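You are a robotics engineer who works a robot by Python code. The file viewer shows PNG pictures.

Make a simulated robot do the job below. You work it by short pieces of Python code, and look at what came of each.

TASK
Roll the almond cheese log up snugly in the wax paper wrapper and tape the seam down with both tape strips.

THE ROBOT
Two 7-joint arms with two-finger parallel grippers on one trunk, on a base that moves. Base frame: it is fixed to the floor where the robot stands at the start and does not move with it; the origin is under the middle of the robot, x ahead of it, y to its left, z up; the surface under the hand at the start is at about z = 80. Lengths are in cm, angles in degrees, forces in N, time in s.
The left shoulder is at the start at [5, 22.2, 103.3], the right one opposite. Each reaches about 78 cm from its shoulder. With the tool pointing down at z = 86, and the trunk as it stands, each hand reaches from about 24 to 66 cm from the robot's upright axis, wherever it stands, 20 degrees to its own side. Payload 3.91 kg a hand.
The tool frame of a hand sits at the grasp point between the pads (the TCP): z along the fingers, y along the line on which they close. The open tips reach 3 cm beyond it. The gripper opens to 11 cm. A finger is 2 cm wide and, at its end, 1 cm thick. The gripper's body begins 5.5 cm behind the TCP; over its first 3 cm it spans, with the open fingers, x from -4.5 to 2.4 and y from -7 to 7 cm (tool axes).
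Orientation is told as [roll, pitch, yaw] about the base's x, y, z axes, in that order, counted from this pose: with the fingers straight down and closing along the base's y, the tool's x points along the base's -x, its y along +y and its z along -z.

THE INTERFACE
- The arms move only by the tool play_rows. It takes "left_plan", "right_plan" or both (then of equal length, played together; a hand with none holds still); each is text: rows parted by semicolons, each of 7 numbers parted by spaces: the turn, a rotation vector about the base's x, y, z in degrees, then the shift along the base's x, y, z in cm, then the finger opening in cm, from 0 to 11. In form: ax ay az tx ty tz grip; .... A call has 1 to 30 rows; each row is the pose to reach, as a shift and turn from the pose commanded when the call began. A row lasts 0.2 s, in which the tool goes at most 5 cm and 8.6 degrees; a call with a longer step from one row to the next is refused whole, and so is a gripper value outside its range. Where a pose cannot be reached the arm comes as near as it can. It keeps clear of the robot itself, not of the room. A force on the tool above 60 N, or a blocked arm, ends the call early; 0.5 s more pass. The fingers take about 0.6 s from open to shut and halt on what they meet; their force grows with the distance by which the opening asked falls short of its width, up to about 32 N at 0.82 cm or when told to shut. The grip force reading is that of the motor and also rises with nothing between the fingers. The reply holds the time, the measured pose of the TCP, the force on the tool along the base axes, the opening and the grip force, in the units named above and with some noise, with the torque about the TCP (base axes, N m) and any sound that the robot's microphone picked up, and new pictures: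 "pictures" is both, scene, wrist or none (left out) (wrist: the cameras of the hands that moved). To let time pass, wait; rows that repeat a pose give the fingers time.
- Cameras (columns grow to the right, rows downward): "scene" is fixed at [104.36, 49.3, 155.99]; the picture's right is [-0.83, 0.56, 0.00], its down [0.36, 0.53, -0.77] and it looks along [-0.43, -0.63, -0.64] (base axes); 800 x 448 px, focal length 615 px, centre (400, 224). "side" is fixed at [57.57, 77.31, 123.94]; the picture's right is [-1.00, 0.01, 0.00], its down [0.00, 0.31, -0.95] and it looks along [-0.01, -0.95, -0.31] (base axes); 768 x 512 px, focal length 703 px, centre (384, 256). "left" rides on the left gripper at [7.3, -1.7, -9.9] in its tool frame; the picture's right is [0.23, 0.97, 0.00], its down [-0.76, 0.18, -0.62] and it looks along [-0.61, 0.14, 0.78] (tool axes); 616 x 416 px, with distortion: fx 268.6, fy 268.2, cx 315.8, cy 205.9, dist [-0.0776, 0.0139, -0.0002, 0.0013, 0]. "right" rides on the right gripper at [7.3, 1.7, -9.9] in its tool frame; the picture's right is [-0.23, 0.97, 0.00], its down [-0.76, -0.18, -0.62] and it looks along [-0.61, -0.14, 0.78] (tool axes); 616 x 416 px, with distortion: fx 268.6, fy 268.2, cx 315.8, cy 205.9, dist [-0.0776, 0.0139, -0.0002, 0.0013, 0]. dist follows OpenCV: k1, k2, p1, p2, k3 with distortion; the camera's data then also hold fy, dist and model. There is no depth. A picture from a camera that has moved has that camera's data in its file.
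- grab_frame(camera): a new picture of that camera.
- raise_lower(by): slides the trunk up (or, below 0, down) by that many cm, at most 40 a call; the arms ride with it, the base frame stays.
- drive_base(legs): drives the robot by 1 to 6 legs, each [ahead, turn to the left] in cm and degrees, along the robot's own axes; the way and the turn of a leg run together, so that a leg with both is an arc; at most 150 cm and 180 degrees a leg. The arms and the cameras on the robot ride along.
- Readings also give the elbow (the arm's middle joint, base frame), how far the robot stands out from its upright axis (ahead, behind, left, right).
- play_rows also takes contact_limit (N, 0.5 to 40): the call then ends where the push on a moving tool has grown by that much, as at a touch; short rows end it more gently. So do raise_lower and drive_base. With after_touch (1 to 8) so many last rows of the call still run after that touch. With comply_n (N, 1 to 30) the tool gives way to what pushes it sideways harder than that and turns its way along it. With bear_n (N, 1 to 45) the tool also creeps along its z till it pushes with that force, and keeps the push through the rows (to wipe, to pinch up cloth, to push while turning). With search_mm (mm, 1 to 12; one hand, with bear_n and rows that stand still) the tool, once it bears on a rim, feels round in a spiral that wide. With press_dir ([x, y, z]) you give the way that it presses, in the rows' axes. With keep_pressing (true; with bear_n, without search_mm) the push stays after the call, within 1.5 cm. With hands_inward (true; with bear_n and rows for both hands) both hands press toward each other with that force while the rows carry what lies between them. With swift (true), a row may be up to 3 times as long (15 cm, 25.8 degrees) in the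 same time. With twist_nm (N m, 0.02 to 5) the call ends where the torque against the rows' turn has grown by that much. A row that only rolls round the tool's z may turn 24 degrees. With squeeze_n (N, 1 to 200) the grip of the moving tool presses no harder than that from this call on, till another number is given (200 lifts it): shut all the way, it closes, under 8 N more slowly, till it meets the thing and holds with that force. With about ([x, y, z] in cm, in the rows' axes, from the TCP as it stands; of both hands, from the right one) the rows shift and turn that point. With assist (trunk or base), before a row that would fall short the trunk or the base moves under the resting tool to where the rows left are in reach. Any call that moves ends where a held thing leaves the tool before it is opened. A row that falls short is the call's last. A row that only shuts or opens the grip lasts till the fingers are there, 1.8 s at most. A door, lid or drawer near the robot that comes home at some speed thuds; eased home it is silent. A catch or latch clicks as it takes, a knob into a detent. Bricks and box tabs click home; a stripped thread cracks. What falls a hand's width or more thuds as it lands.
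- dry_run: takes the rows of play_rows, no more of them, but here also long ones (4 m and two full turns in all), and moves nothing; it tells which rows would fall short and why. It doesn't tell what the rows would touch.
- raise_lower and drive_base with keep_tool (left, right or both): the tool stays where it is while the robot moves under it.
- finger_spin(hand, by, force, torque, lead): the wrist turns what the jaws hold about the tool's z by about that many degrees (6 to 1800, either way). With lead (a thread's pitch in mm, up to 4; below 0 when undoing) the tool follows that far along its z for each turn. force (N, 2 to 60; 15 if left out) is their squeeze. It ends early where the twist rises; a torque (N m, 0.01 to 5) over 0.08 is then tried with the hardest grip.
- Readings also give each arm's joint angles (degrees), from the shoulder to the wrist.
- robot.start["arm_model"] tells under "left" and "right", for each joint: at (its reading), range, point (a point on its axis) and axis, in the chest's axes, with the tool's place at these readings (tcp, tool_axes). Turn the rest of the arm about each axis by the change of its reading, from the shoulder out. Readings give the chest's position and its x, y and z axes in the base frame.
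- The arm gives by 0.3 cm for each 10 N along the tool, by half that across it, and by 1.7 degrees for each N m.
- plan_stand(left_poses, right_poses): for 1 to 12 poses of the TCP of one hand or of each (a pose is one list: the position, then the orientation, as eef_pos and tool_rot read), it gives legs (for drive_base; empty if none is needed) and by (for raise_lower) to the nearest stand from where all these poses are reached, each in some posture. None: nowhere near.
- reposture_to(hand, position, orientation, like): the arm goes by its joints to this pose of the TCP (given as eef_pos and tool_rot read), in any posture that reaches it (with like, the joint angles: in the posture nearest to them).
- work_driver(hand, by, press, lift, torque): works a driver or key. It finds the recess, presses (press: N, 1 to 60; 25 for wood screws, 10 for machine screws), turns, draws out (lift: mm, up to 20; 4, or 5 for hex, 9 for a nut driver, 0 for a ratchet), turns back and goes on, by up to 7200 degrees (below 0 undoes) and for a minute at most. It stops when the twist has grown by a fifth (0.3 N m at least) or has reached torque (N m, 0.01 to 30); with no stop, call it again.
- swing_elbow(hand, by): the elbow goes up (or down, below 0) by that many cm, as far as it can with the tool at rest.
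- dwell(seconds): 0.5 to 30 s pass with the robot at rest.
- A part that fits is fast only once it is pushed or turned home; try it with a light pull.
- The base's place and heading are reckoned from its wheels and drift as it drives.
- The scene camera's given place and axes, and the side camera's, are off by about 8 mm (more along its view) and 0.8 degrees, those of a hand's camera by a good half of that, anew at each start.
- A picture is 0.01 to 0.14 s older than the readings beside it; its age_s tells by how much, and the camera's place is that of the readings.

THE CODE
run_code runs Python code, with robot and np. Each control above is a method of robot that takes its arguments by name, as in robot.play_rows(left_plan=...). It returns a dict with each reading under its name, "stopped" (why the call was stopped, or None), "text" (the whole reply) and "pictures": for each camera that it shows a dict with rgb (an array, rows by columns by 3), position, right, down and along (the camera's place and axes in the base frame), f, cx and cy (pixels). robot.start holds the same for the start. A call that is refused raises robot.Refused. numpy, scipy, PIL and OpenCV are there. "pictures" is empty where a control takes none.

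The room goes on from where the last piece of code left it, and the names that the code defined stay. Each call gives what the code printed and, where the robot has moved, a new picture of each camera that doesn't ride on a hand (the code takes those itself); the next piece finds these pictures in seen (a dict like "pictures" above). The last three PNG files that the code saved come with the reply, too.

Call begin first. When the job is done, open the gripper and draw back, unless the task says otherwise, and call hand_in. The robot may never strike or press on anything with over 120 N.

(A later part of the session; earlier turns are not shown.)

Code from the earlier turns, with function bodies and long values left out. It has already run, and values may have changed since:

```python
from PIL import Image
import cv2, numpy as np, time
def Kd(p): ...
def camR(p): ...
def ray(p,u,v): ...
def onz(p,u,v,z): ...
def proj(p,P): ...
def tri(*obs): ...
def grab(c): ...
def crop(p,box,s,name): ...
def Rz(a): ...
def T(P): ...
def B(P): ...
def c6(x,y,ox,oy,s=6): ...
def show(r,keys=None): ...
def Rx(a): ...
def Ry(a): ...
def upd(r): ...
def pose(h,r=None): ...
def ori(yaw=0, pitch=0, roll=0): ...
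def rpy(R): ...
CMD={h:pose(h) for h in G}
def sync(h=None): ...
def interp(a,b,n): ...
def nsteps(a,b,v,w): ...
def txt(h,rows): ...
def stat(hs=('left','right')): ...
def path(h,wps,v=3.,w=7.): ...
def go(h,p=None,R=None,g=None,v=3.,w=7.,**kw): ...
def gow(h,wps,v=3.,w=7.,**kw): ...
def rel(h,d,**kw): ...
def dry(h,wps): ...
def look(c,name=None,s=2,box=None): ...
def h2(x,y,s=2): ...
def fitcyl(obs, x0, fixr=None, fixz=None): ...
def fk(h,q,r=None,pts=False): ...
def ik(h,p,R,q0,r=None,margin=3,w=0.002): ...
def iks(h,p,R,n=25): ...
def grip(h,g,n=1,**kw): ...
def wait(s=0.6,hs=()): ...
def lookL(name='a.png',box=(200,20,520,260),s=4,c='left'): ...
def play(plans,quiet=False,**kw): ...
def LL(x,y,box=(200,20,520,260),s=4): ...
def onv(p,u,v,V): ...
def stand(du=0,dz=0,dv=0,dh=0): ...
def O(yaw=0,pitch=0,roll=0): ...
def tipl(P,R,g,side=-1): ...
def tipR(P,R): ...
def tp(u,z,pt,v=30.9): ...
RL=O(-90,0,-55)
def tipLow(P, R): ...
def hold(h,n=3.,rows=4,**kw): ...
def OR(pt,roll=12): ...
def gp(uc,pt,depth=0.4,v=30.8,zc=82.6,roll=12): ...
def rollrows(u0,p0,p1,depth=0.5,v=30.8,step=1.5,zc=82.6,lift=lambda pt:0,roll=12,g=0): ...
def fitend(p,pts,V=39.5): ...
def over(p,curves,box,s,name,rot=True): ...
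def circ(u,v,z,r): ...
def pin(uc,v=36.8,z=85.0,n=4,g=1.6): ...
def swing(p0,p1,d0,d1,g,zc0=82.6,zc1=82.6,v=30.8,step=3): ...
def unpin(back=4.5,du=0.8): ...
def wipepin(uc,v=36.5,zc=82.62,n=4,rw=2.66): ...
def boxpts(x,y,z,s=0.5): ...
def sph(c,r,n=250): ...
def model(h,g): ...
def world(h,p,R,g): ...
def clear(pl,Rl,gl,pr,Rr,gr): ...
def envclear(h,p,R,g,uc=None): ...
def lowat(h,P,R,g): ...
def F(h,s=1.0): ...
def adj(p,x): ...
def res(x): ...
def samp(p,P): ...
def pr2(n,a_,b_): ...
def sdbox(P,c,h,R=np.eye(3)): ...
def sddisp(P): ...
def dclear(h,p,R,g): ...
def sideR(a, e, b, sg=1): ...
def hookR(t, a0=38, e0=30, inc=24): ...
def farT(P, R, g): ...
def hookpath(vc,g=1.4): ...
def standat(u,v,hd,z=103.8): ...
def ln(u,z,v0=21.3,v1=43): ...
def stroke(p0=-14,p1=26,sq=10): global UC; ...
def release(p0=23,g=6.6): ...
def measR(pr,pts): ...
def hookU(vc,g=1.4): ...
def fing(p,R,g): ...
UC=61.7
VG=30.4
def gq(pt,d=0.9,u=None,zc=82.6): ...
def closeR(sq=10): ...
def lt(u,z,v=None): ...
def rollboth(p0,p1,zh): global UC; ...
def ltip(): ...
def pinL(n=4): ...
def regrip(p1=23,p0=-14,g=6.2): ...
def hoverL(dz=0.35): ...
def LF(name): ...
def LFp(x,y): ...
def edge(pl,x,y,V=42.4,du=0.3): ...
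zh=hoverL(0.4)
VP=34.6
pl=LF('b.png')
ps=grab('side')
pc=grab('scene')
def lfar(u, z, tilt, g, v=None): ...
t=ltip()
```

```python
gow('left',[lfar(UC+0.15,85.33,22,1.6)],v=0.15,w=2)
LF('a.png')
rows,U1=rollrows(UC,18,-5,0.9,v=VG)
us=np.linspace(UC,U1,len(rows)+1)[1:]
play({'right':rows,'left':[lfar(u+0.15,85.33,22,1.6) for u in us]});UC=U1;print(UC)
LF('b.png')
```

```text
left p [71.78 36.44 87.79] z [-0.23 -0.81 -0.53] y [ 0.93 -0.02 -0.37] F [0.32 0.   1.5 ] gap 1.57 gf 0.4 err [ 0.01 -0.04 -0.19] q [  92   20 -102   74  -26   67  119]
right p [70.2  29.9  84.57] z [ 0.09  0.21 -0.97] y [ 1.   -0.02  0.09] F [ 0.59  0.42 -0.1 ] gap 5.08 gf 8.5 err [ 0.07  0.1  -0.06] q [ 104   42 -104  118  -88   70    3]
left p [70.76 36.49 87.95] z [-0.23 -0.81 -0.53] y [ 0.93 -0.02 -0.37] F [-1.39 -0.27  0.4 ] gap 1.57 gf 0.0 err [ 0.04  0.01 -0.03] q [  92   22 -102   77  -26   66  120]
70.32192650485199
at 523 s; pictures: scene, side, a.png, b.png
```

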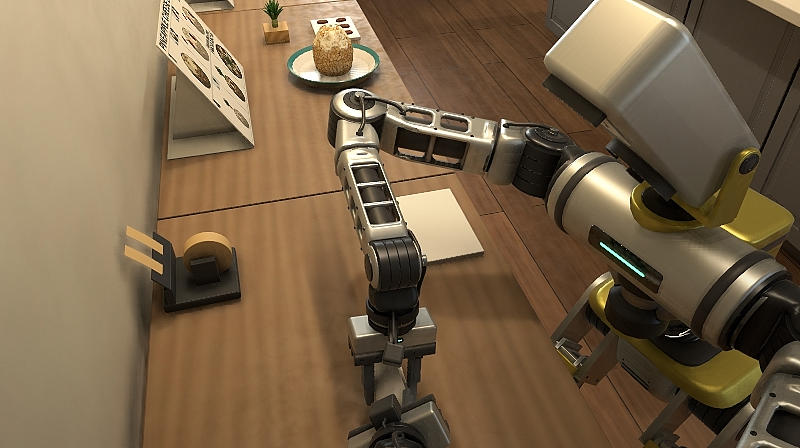

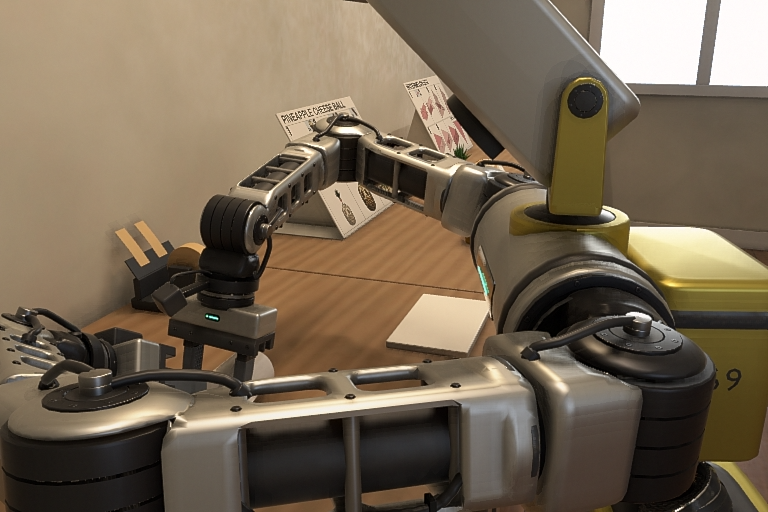

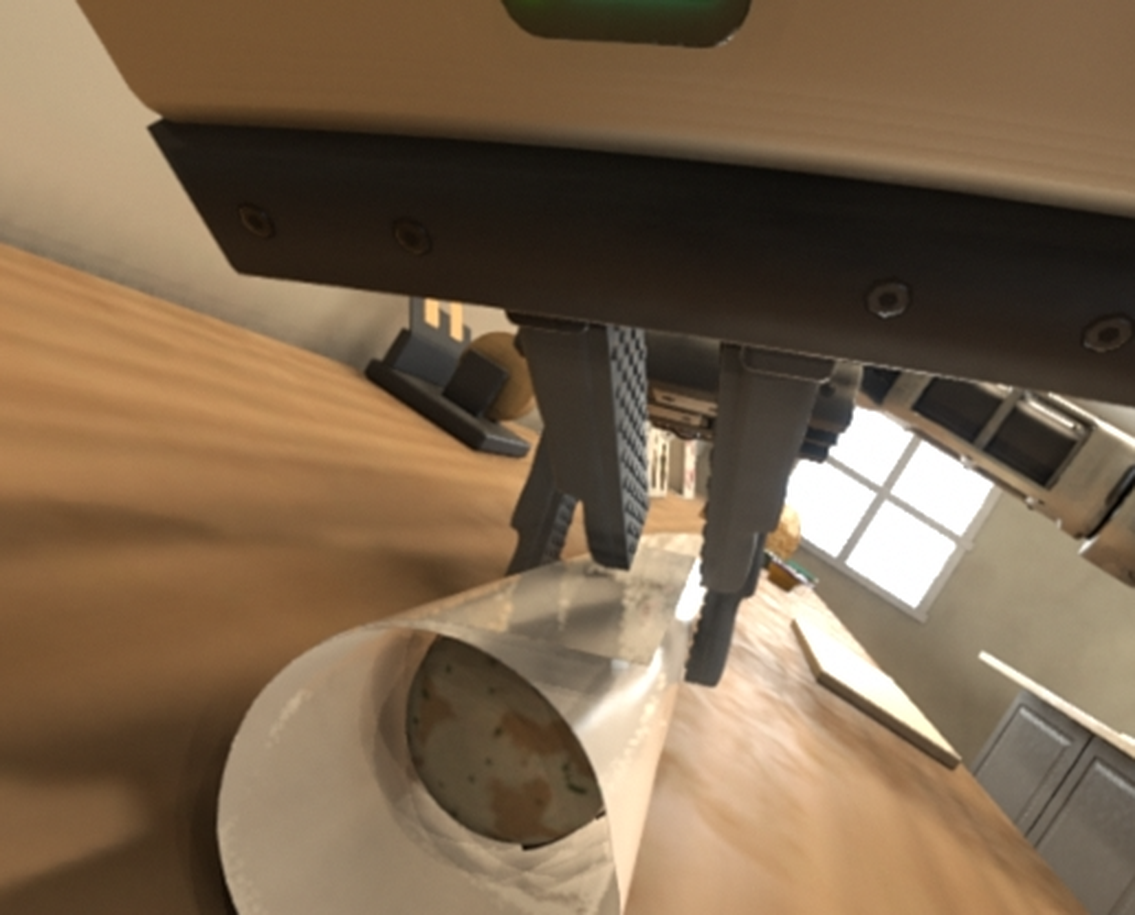

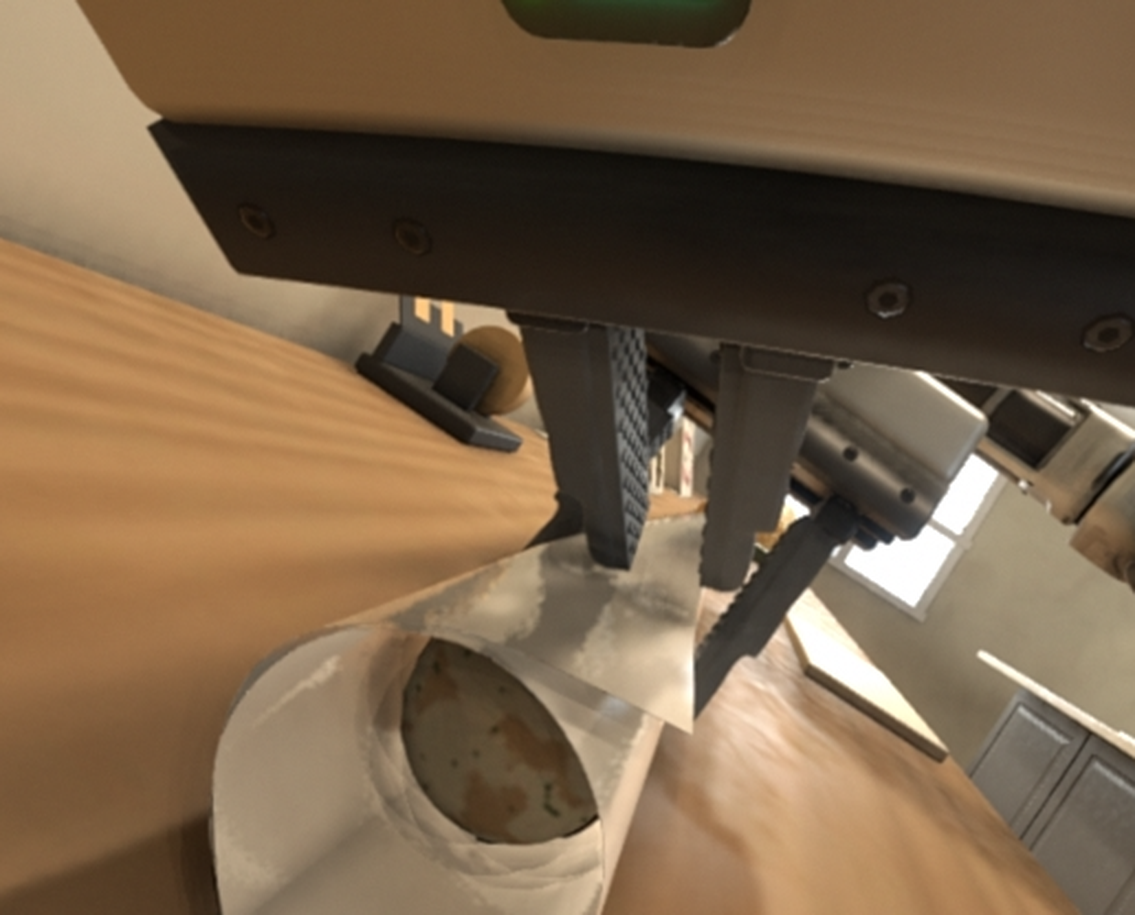

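```python
pl=grab('left');crop(pl,(250,60,400,210),7,'a.png');Image.open('a.png').rotate(180).save('a.png')
pr=look('right','b.png',4,(210,0,420,270))
pc=grab('scene');crop(pc,(320,330,460,448),8,'c.png')
print(edge(pl,693,730))
```

```text
(array([68.37, 42.4 , 85.94]), np.float64(3.85), 150, 'tangent at', 198, 'seam', 135)
at 523 s; pictures: a.png, b.png, c.png
```

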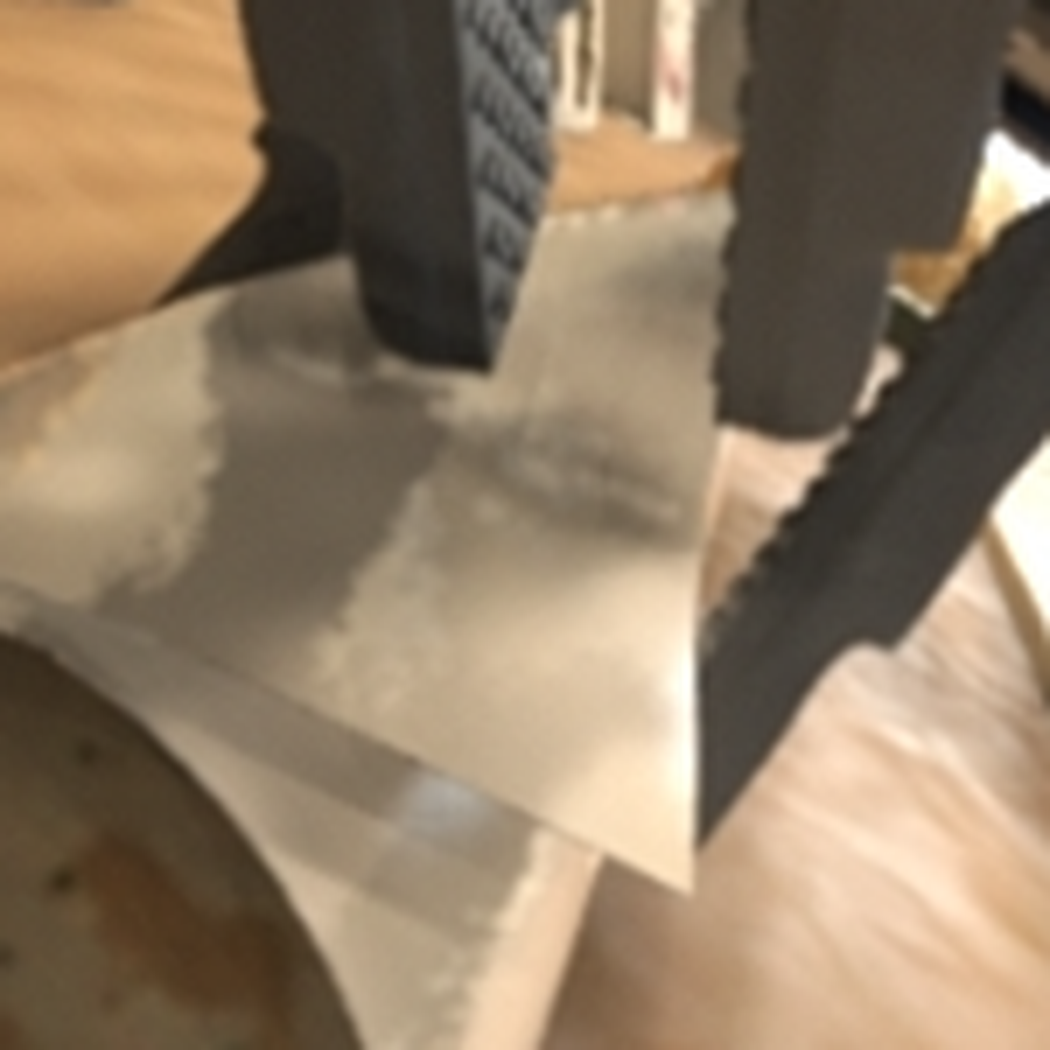

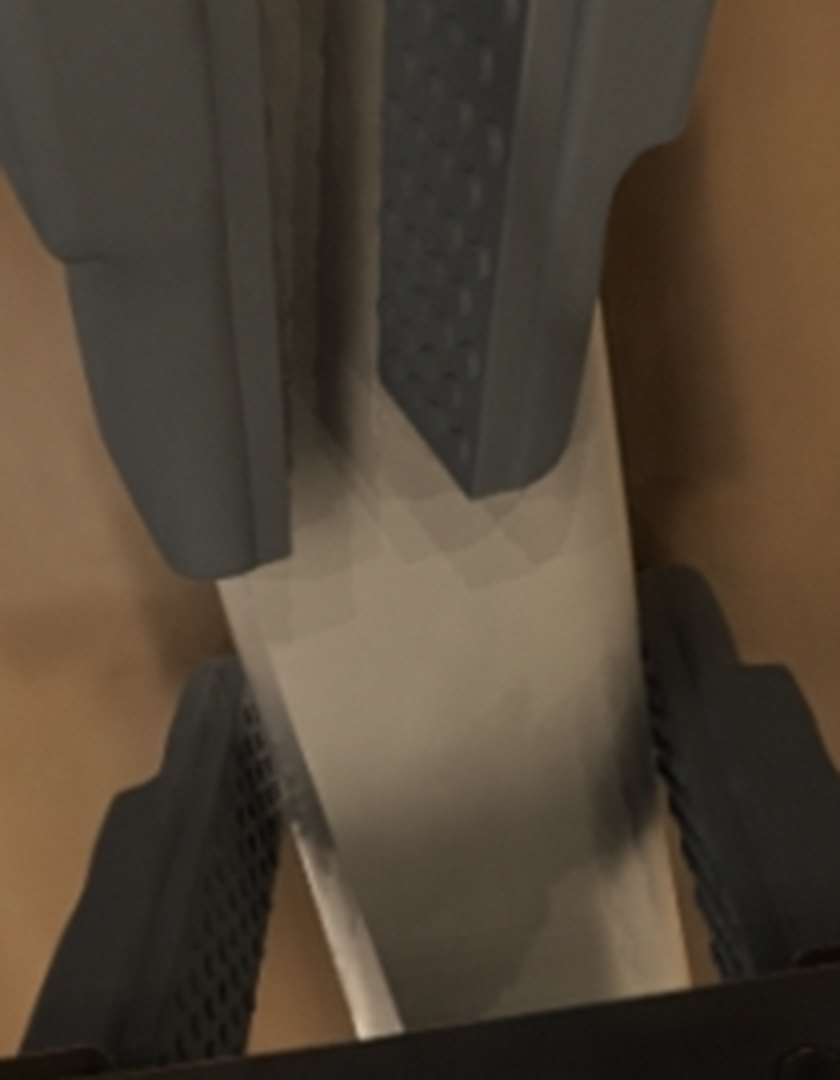

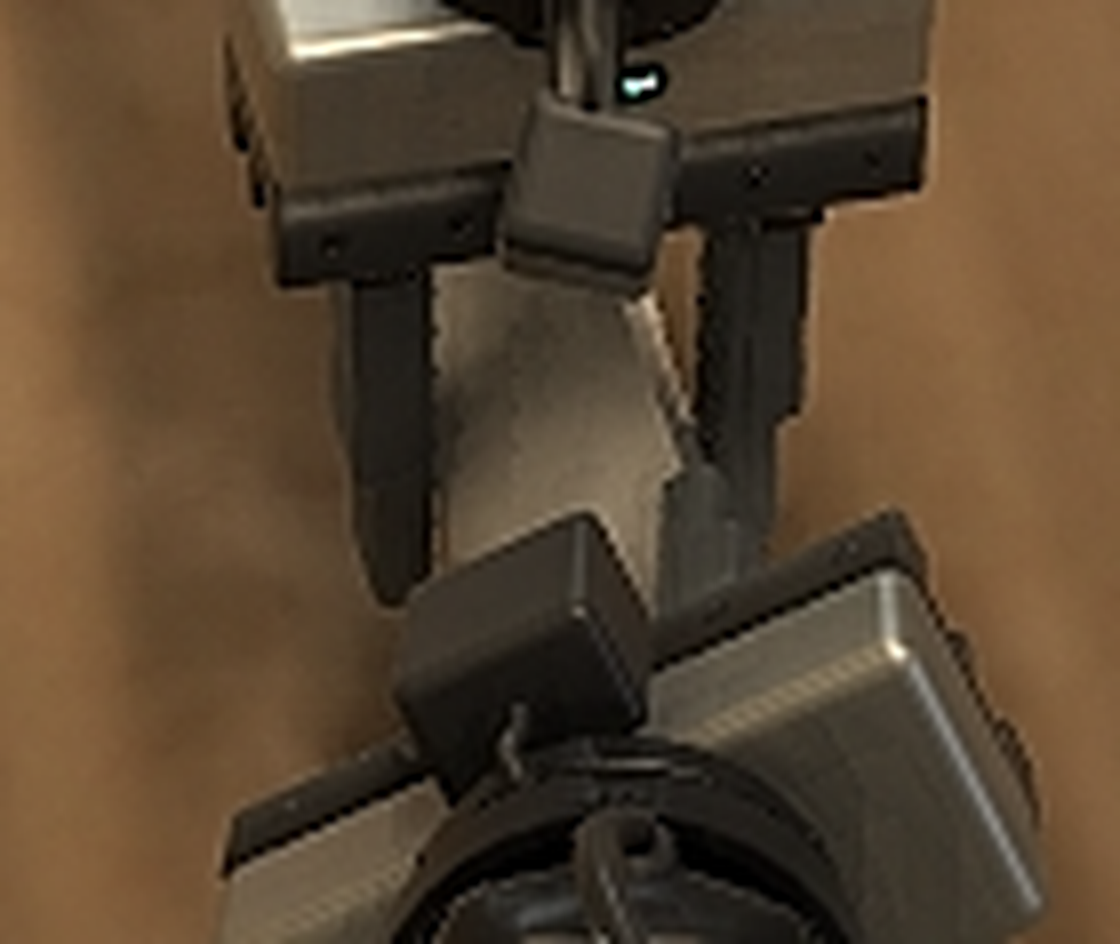

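```python
gow('left',[lfar(UC+0.15,85.33,22,2.0),lfar(UC+0.15,85.33,24,2.4),lfar(UC+0.15,85.33,26,2.8),lfar(UC+0.15,85.33,28,3.0)],v=0.15,w=2)
LF('a.png')
gow('left',[lfar(UC+0.0,85.2,28,3.0)],v=0.1,w=2);print(F('left'))
pl=LF('b.png')
```

```text
left p [70.3  36.57 88.4 ] z [-0.29 -0.81 -0.51] y [ 0.88 -0.02 -0.47] F [0.03 0.22 3.3 ] gap 3.25 gf 0.2 err [-0.08  0.09  0.12] q [  92   21 -102   75  -24   70  123]
left p [70.26 36.52 88.2 ] z [-0.29 -0.81 -0.51] y [ 0.88 -0.02 -0.47] F [ 1.02 -0.49  4.5 ] gap 2.97 gf 0.1 err [0.03 0.04 0.05] q [  92   21 -102   76  -24   69  123]
[ 1.11 -0.46  4.9 ]
at 527 s; pictures: scene, side, a.png, b.png
```

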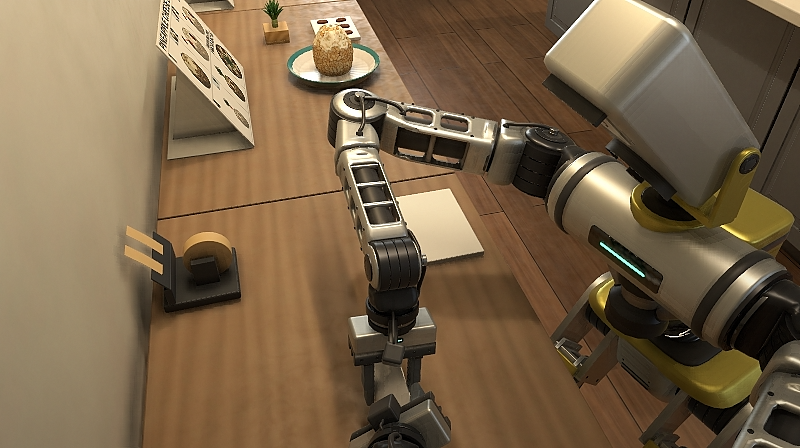

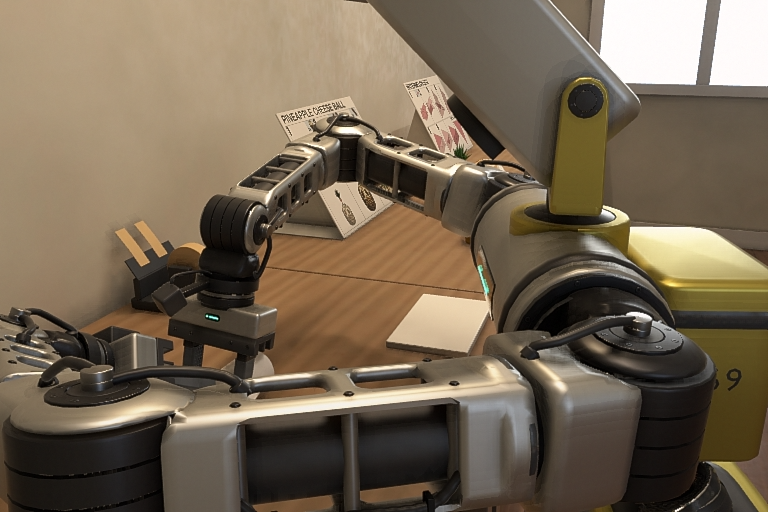

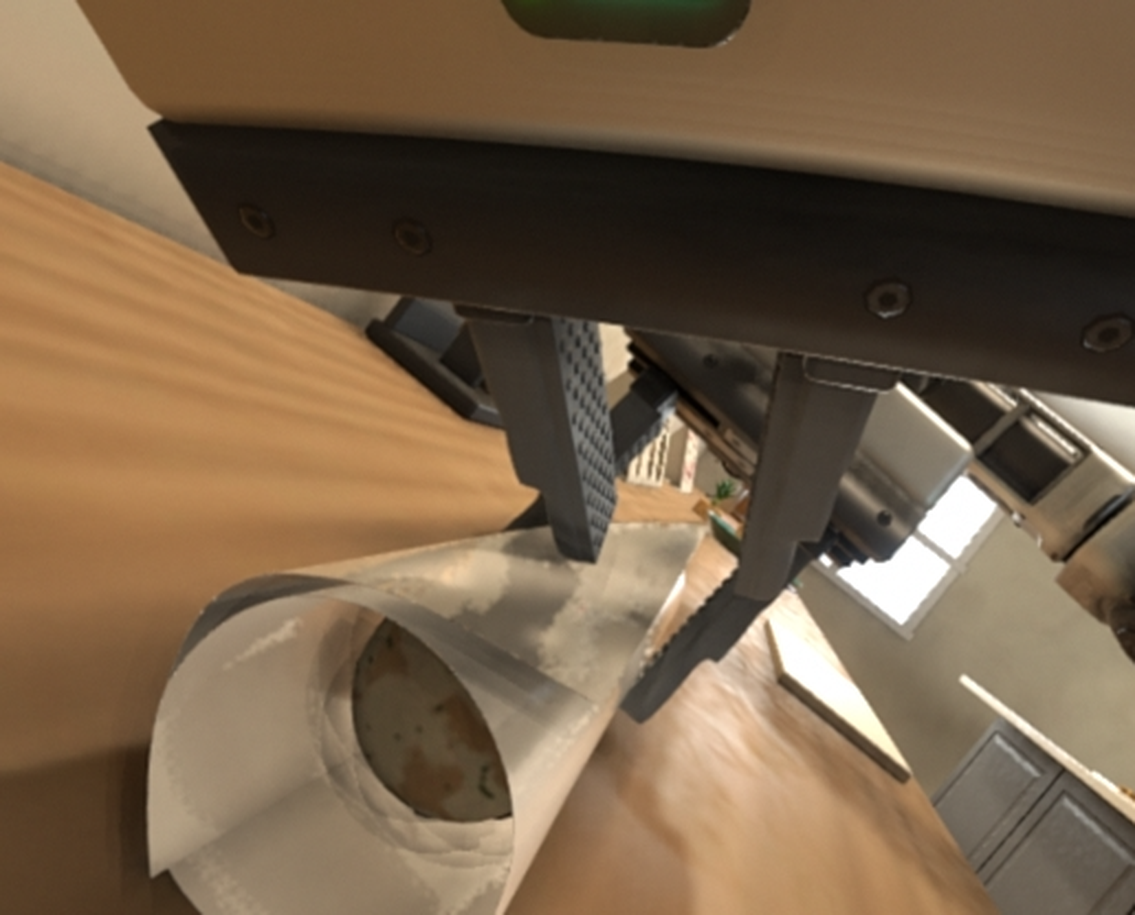

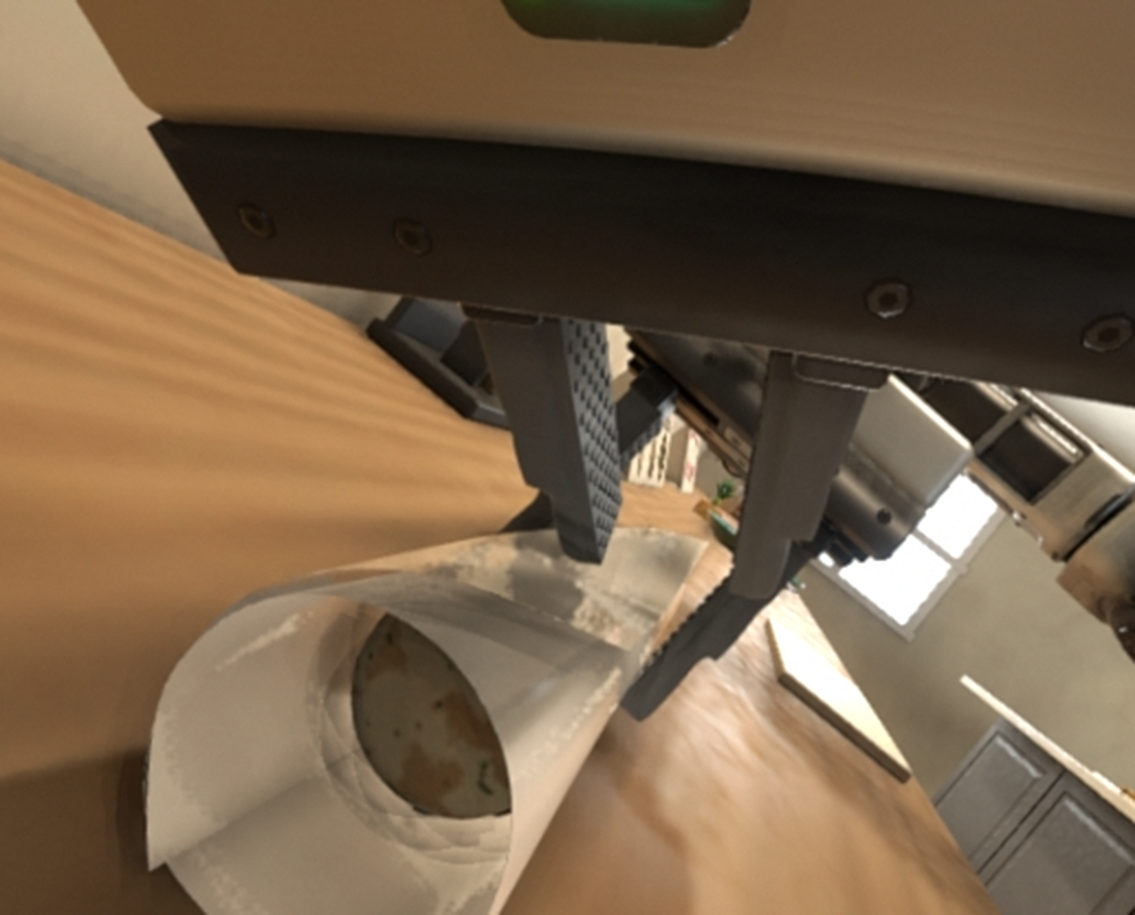

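```python
gow('left',[lfar(UC+0.05,85.36,28,3.0)],v=0.1,w=2,quiet=True)
for g in (2.55,2.1,1.65,1.2):
    play({'left':[lfar(UC+0.05,85.36,28,g)]*2},quiet=True)
stat(['left']);LF('a.png')
```

```text
left p [71.12 36.58 87.86] z [-0.29 -0.81 -0.51] y [ 0.88 -0.02 -0.47] F [-0.1  0.6  2.8] gap 1.19 gf 0.1 err [ 0.04  0.11 -0.02] q [  92   19 -102   72  -24   71  122]
at 529 s; pictures: scene, side, a.png
```

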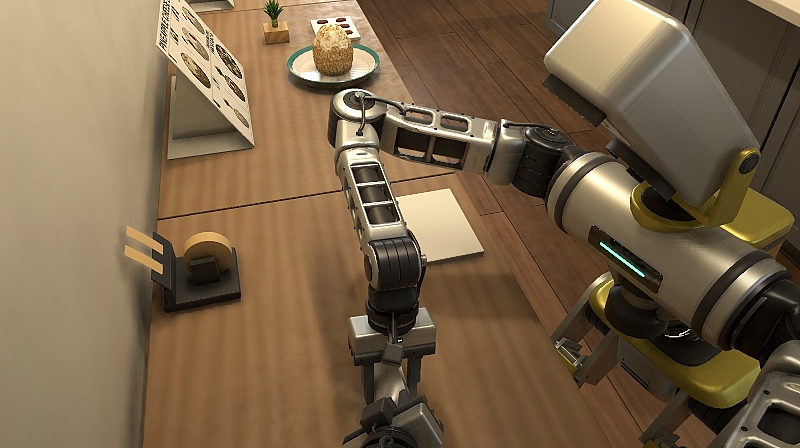

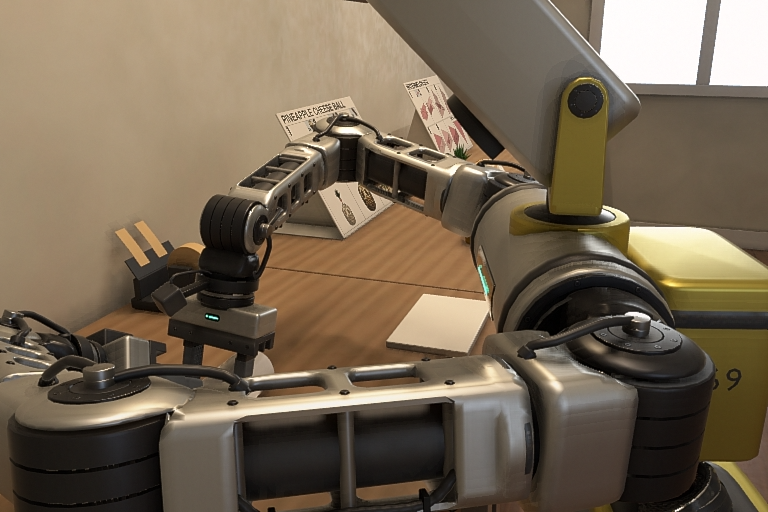

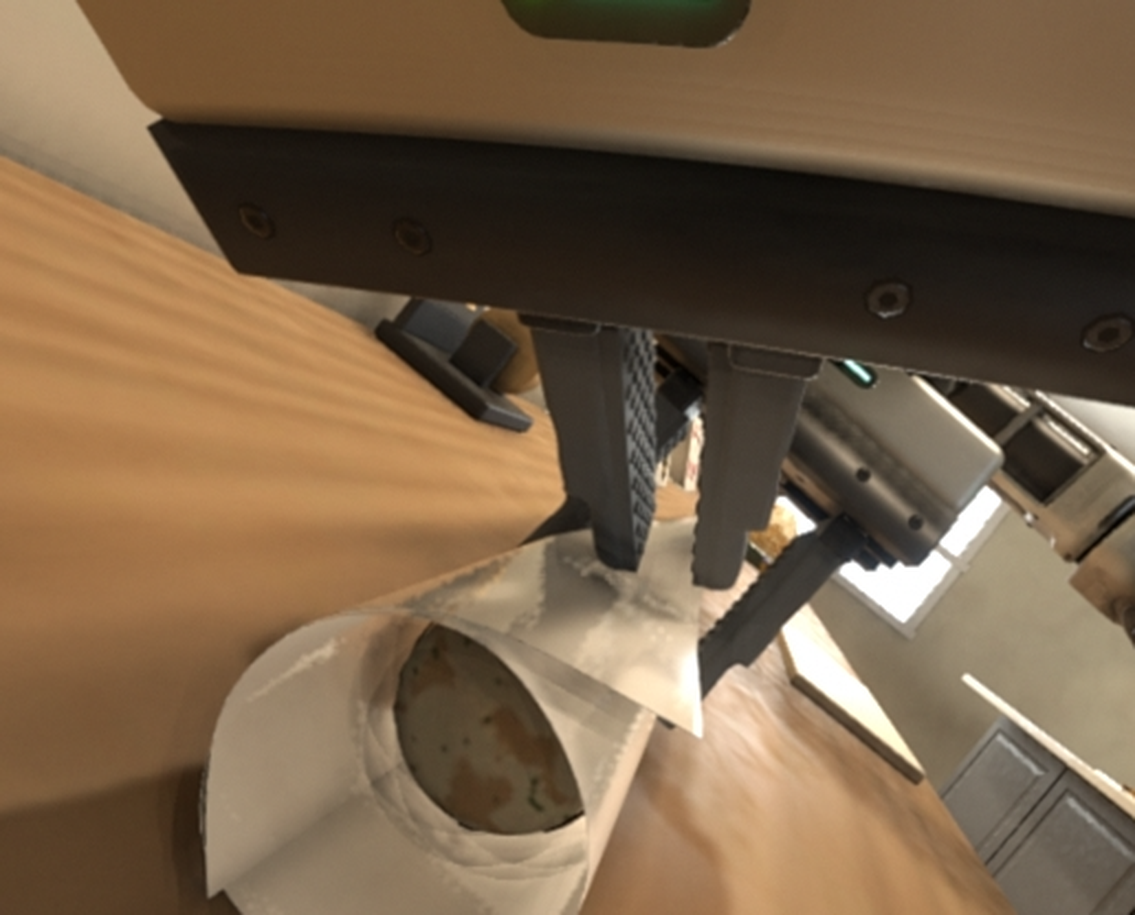

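```python
print(edge(pl,628,648))
pl2=grab('left');print(edge(pl2,700,737))
crop(pl2,(250,60,400,210),7,'a.png');Image.open('a.png').rotate(180).save('a.png')
pr=look('right','b.png',4,(210,0,420,270))
p,R=pose('left')
print('near tip',p+3*R[:,2]+R[:,0]-0.6*R[:,1],'far tip',p+3*R[:,2]+R[:,0]+0.6*R[:,1])
print(T(pl2['position']))
```

```text
(array([68.62, 42.4 , 86.84]), np.float64(4.55), 159, 'tangent at', 214, 'seam', 132)
(array([68.33, 42.4 , 86.17]), np.float64(4.07), 151, 'tangent at', 202, 'seam', 133)
near tip [69.35 34.75 85.89] far tip [70.41 34.73 85.32]
[69.73 48.8  88.4 ]
at 529 s; pictures: a.png, b.png
```

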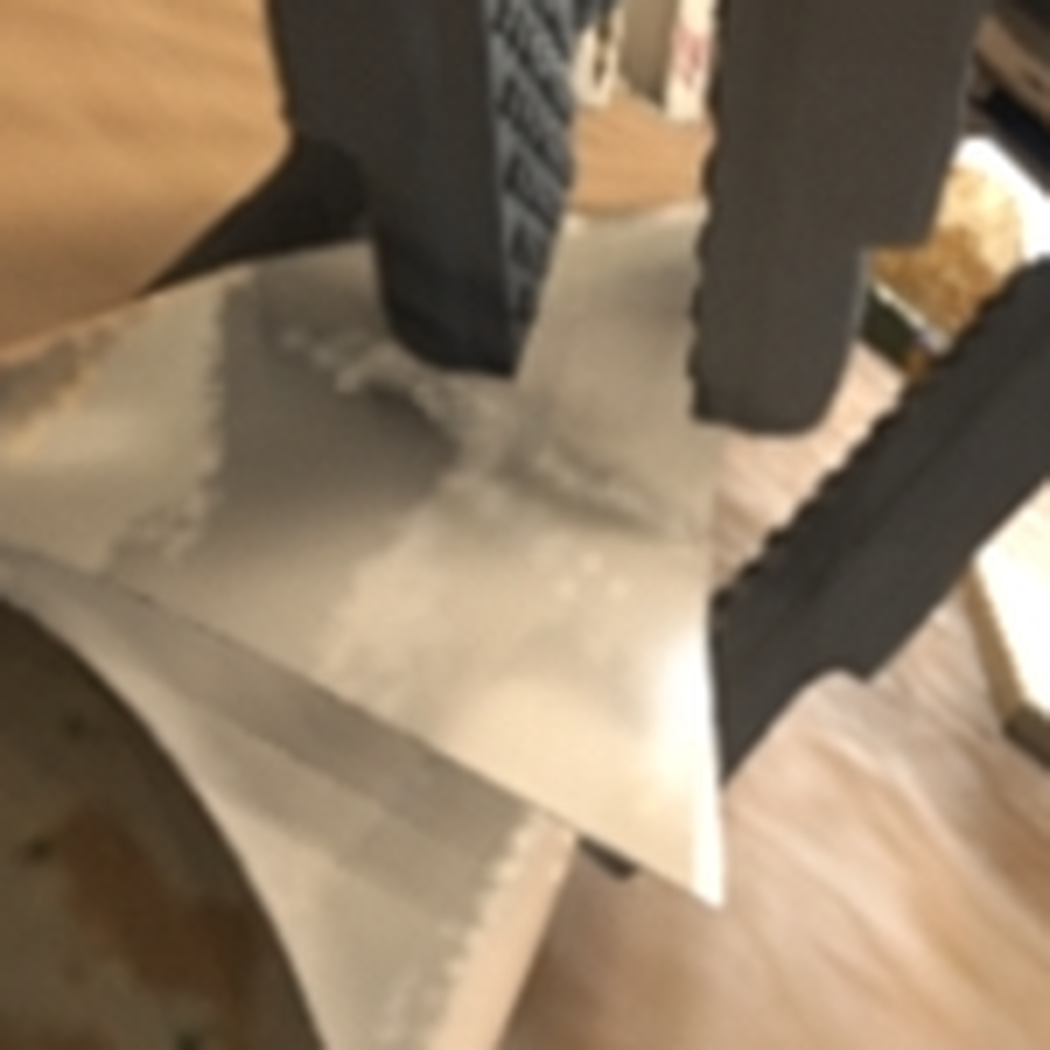

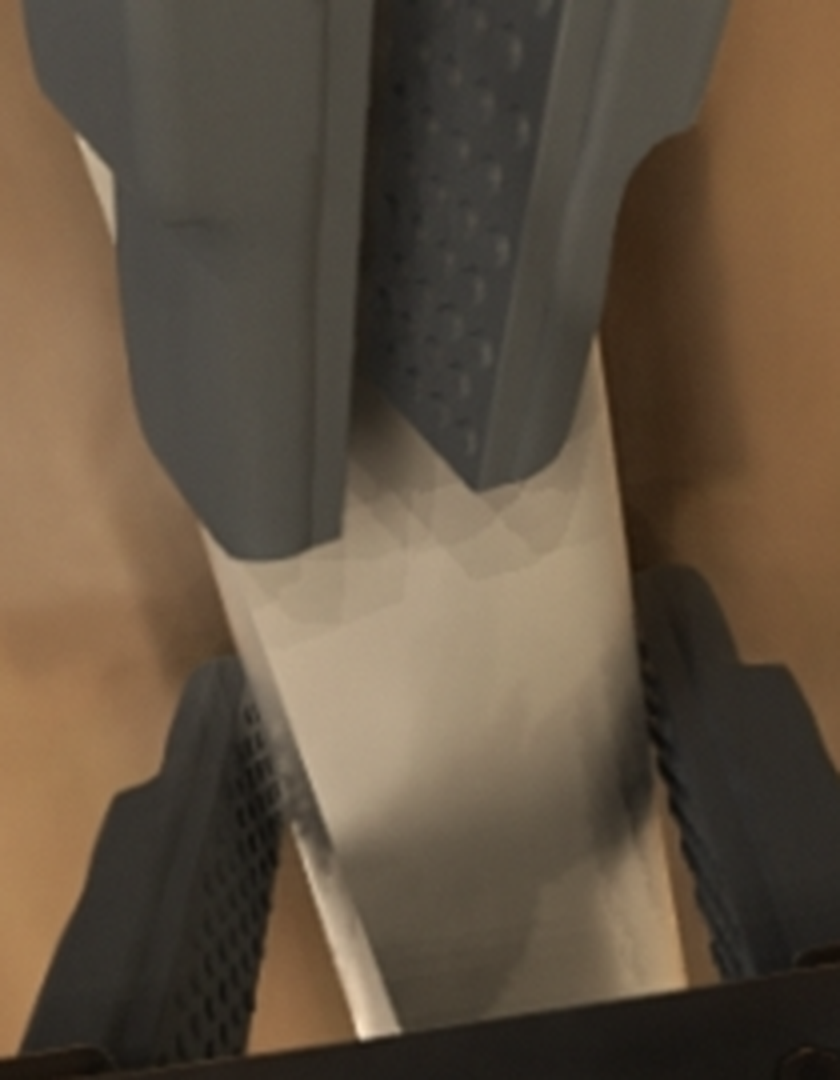

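```python
gow('left',[lfar(UC+0.1,85.42,18,1.2),lfar(UC+0.2,85.35,8,1.2),lfar(UC+0.3,85.28,0,1.2)],v=0.15,w=2)
LF('a.png')
gow('left',[lfar(UC+0.6,85.25,0,1.2)],v=0.1,w=2)
pinL(4.5)
pl=LF('b.png');pr=look('right','c.png',4,(210,0,420,270))
```

```text
left p [70.03 36.58 87.77] z [-0.02 -0.82 -0.57] y [ 1.   -0.03 -0.  ] F [ 0.12  0.25 -0.8 ] gap 1.2 gf 0.1 err [-0.03  0.09 -0.05] q [  93   29 -101   92  -37   49  111]
left p [70.46 36.64 87.72] z [-0.02 -0.82 -0.57] y [ 1.   -0.02 -0.01] F [ 0.7 -0.5 -0.2] gap 1.2 gf 0.1 err [ 0.1   0.14 -0.07] q [  93   29 -100   91  -36   49  111]
pin [70.4  34.74 84.95] [-0.66 -0.23  3.1 ]
at 535 s; pictures: scene, side, a.png, b.png, c.png
```

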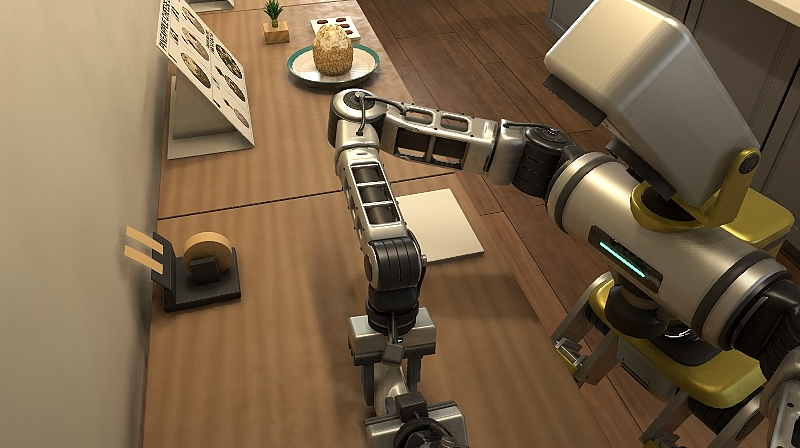

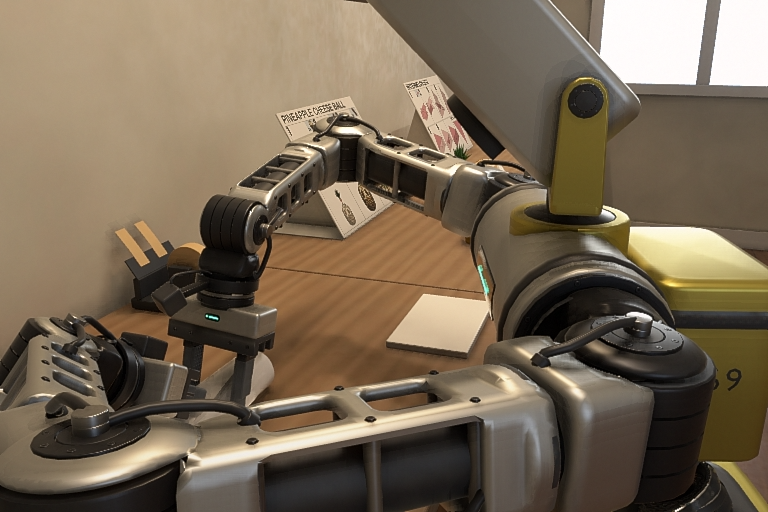

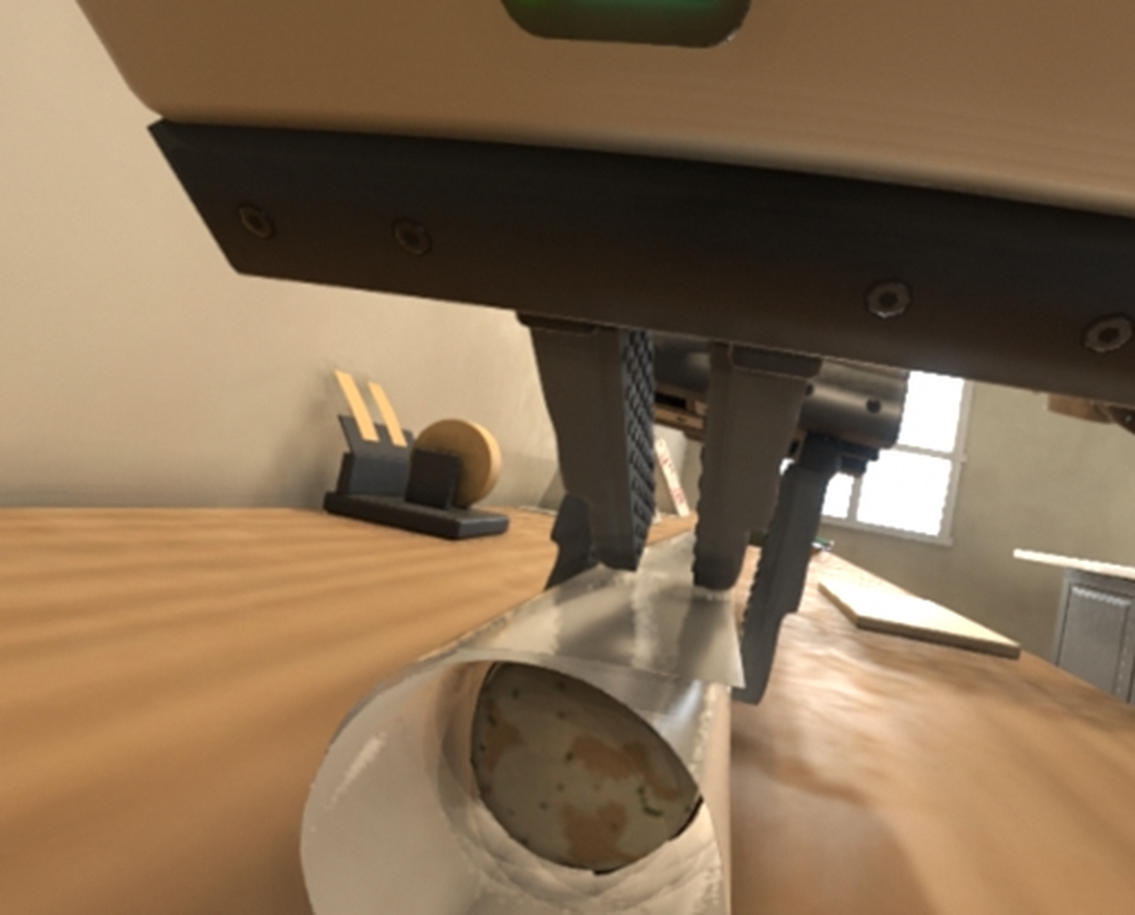

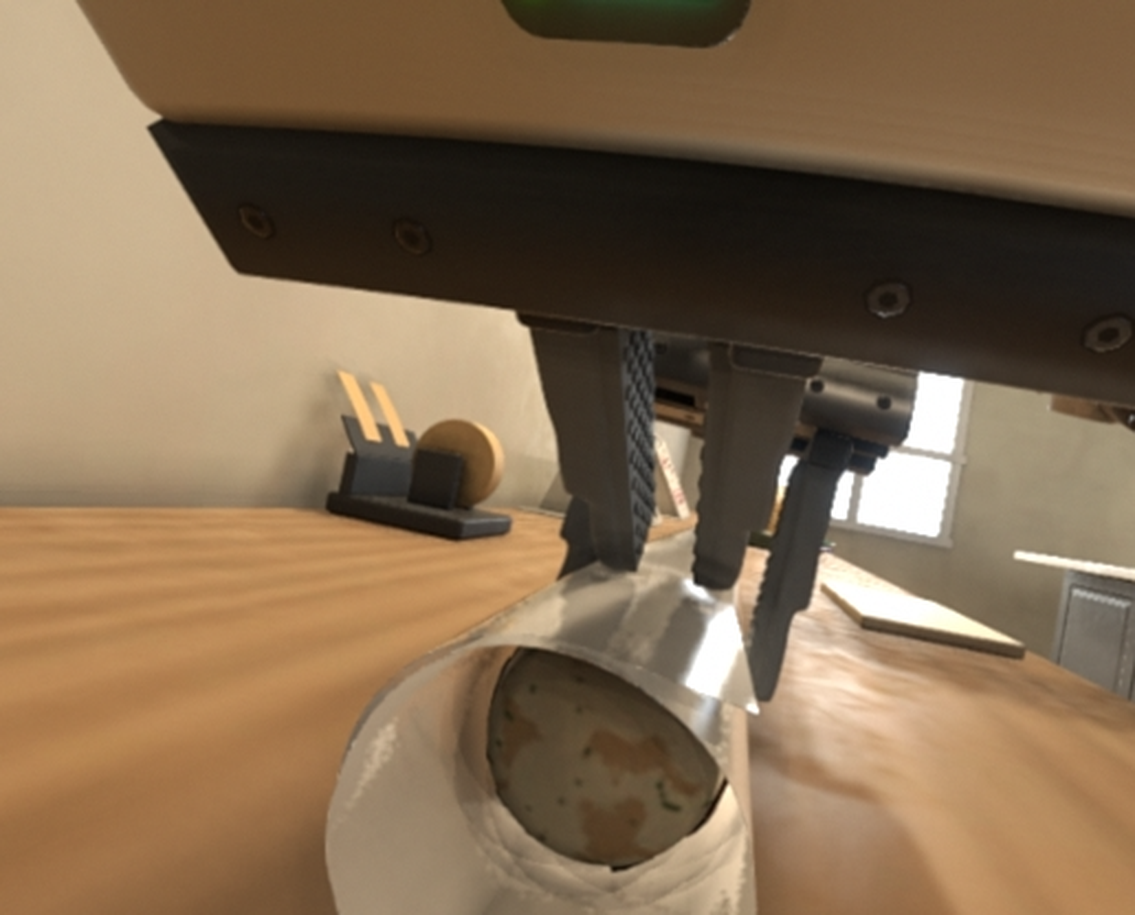

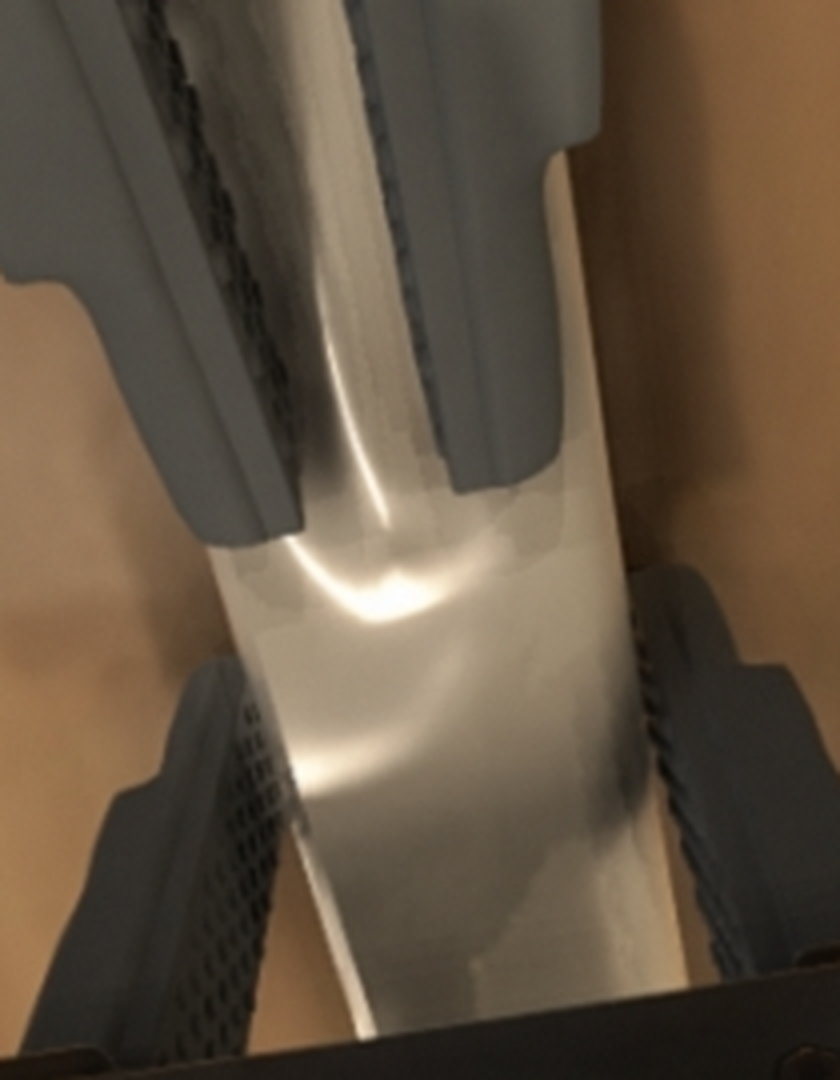

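```python
play({'right':[(*gq(-5,0.9-0.2*k),gg) for k,gg in [(0.5,5.5),(1,6.0),(2,7.0)]]},quiet=True)
p,R=CMD['right']
gow('right',[(p+[0,-1.2,4.5],R,7.0),(p+[0,-5,8],R,7.0)],v=0.8,w=3)
wait(0.6,['left'])
pl=LF('a.png');pr=look('right','b.png',2)
ps=grab('side');crop(ps,(130,300,300,430),7,'c.png')
```

```text
right p [70.2  24.8  93.12] z [ 0.09  0.21 -0.97] y [ 1.   -0.02  0.08] F [-0.4  -0.67 -0.1 ] gap 6.97 gf 0.0 err [0.1  0.02 0.09] q [113  52 -96 120 -76  81  -5]
left p [70.49 36.64 87.5 ] z [-0.02 -0.82 -0.57] y [ 1.   -0.02 -0.  ] F [0.06 0.13 5.4 ] gap 1.2 gf 0.4 err [0.05 0.01 0.02] q [  93   29 -100   91  -36   49  110]
at 540 s; pictures: scene, side, a.png, b.png, c.png
```

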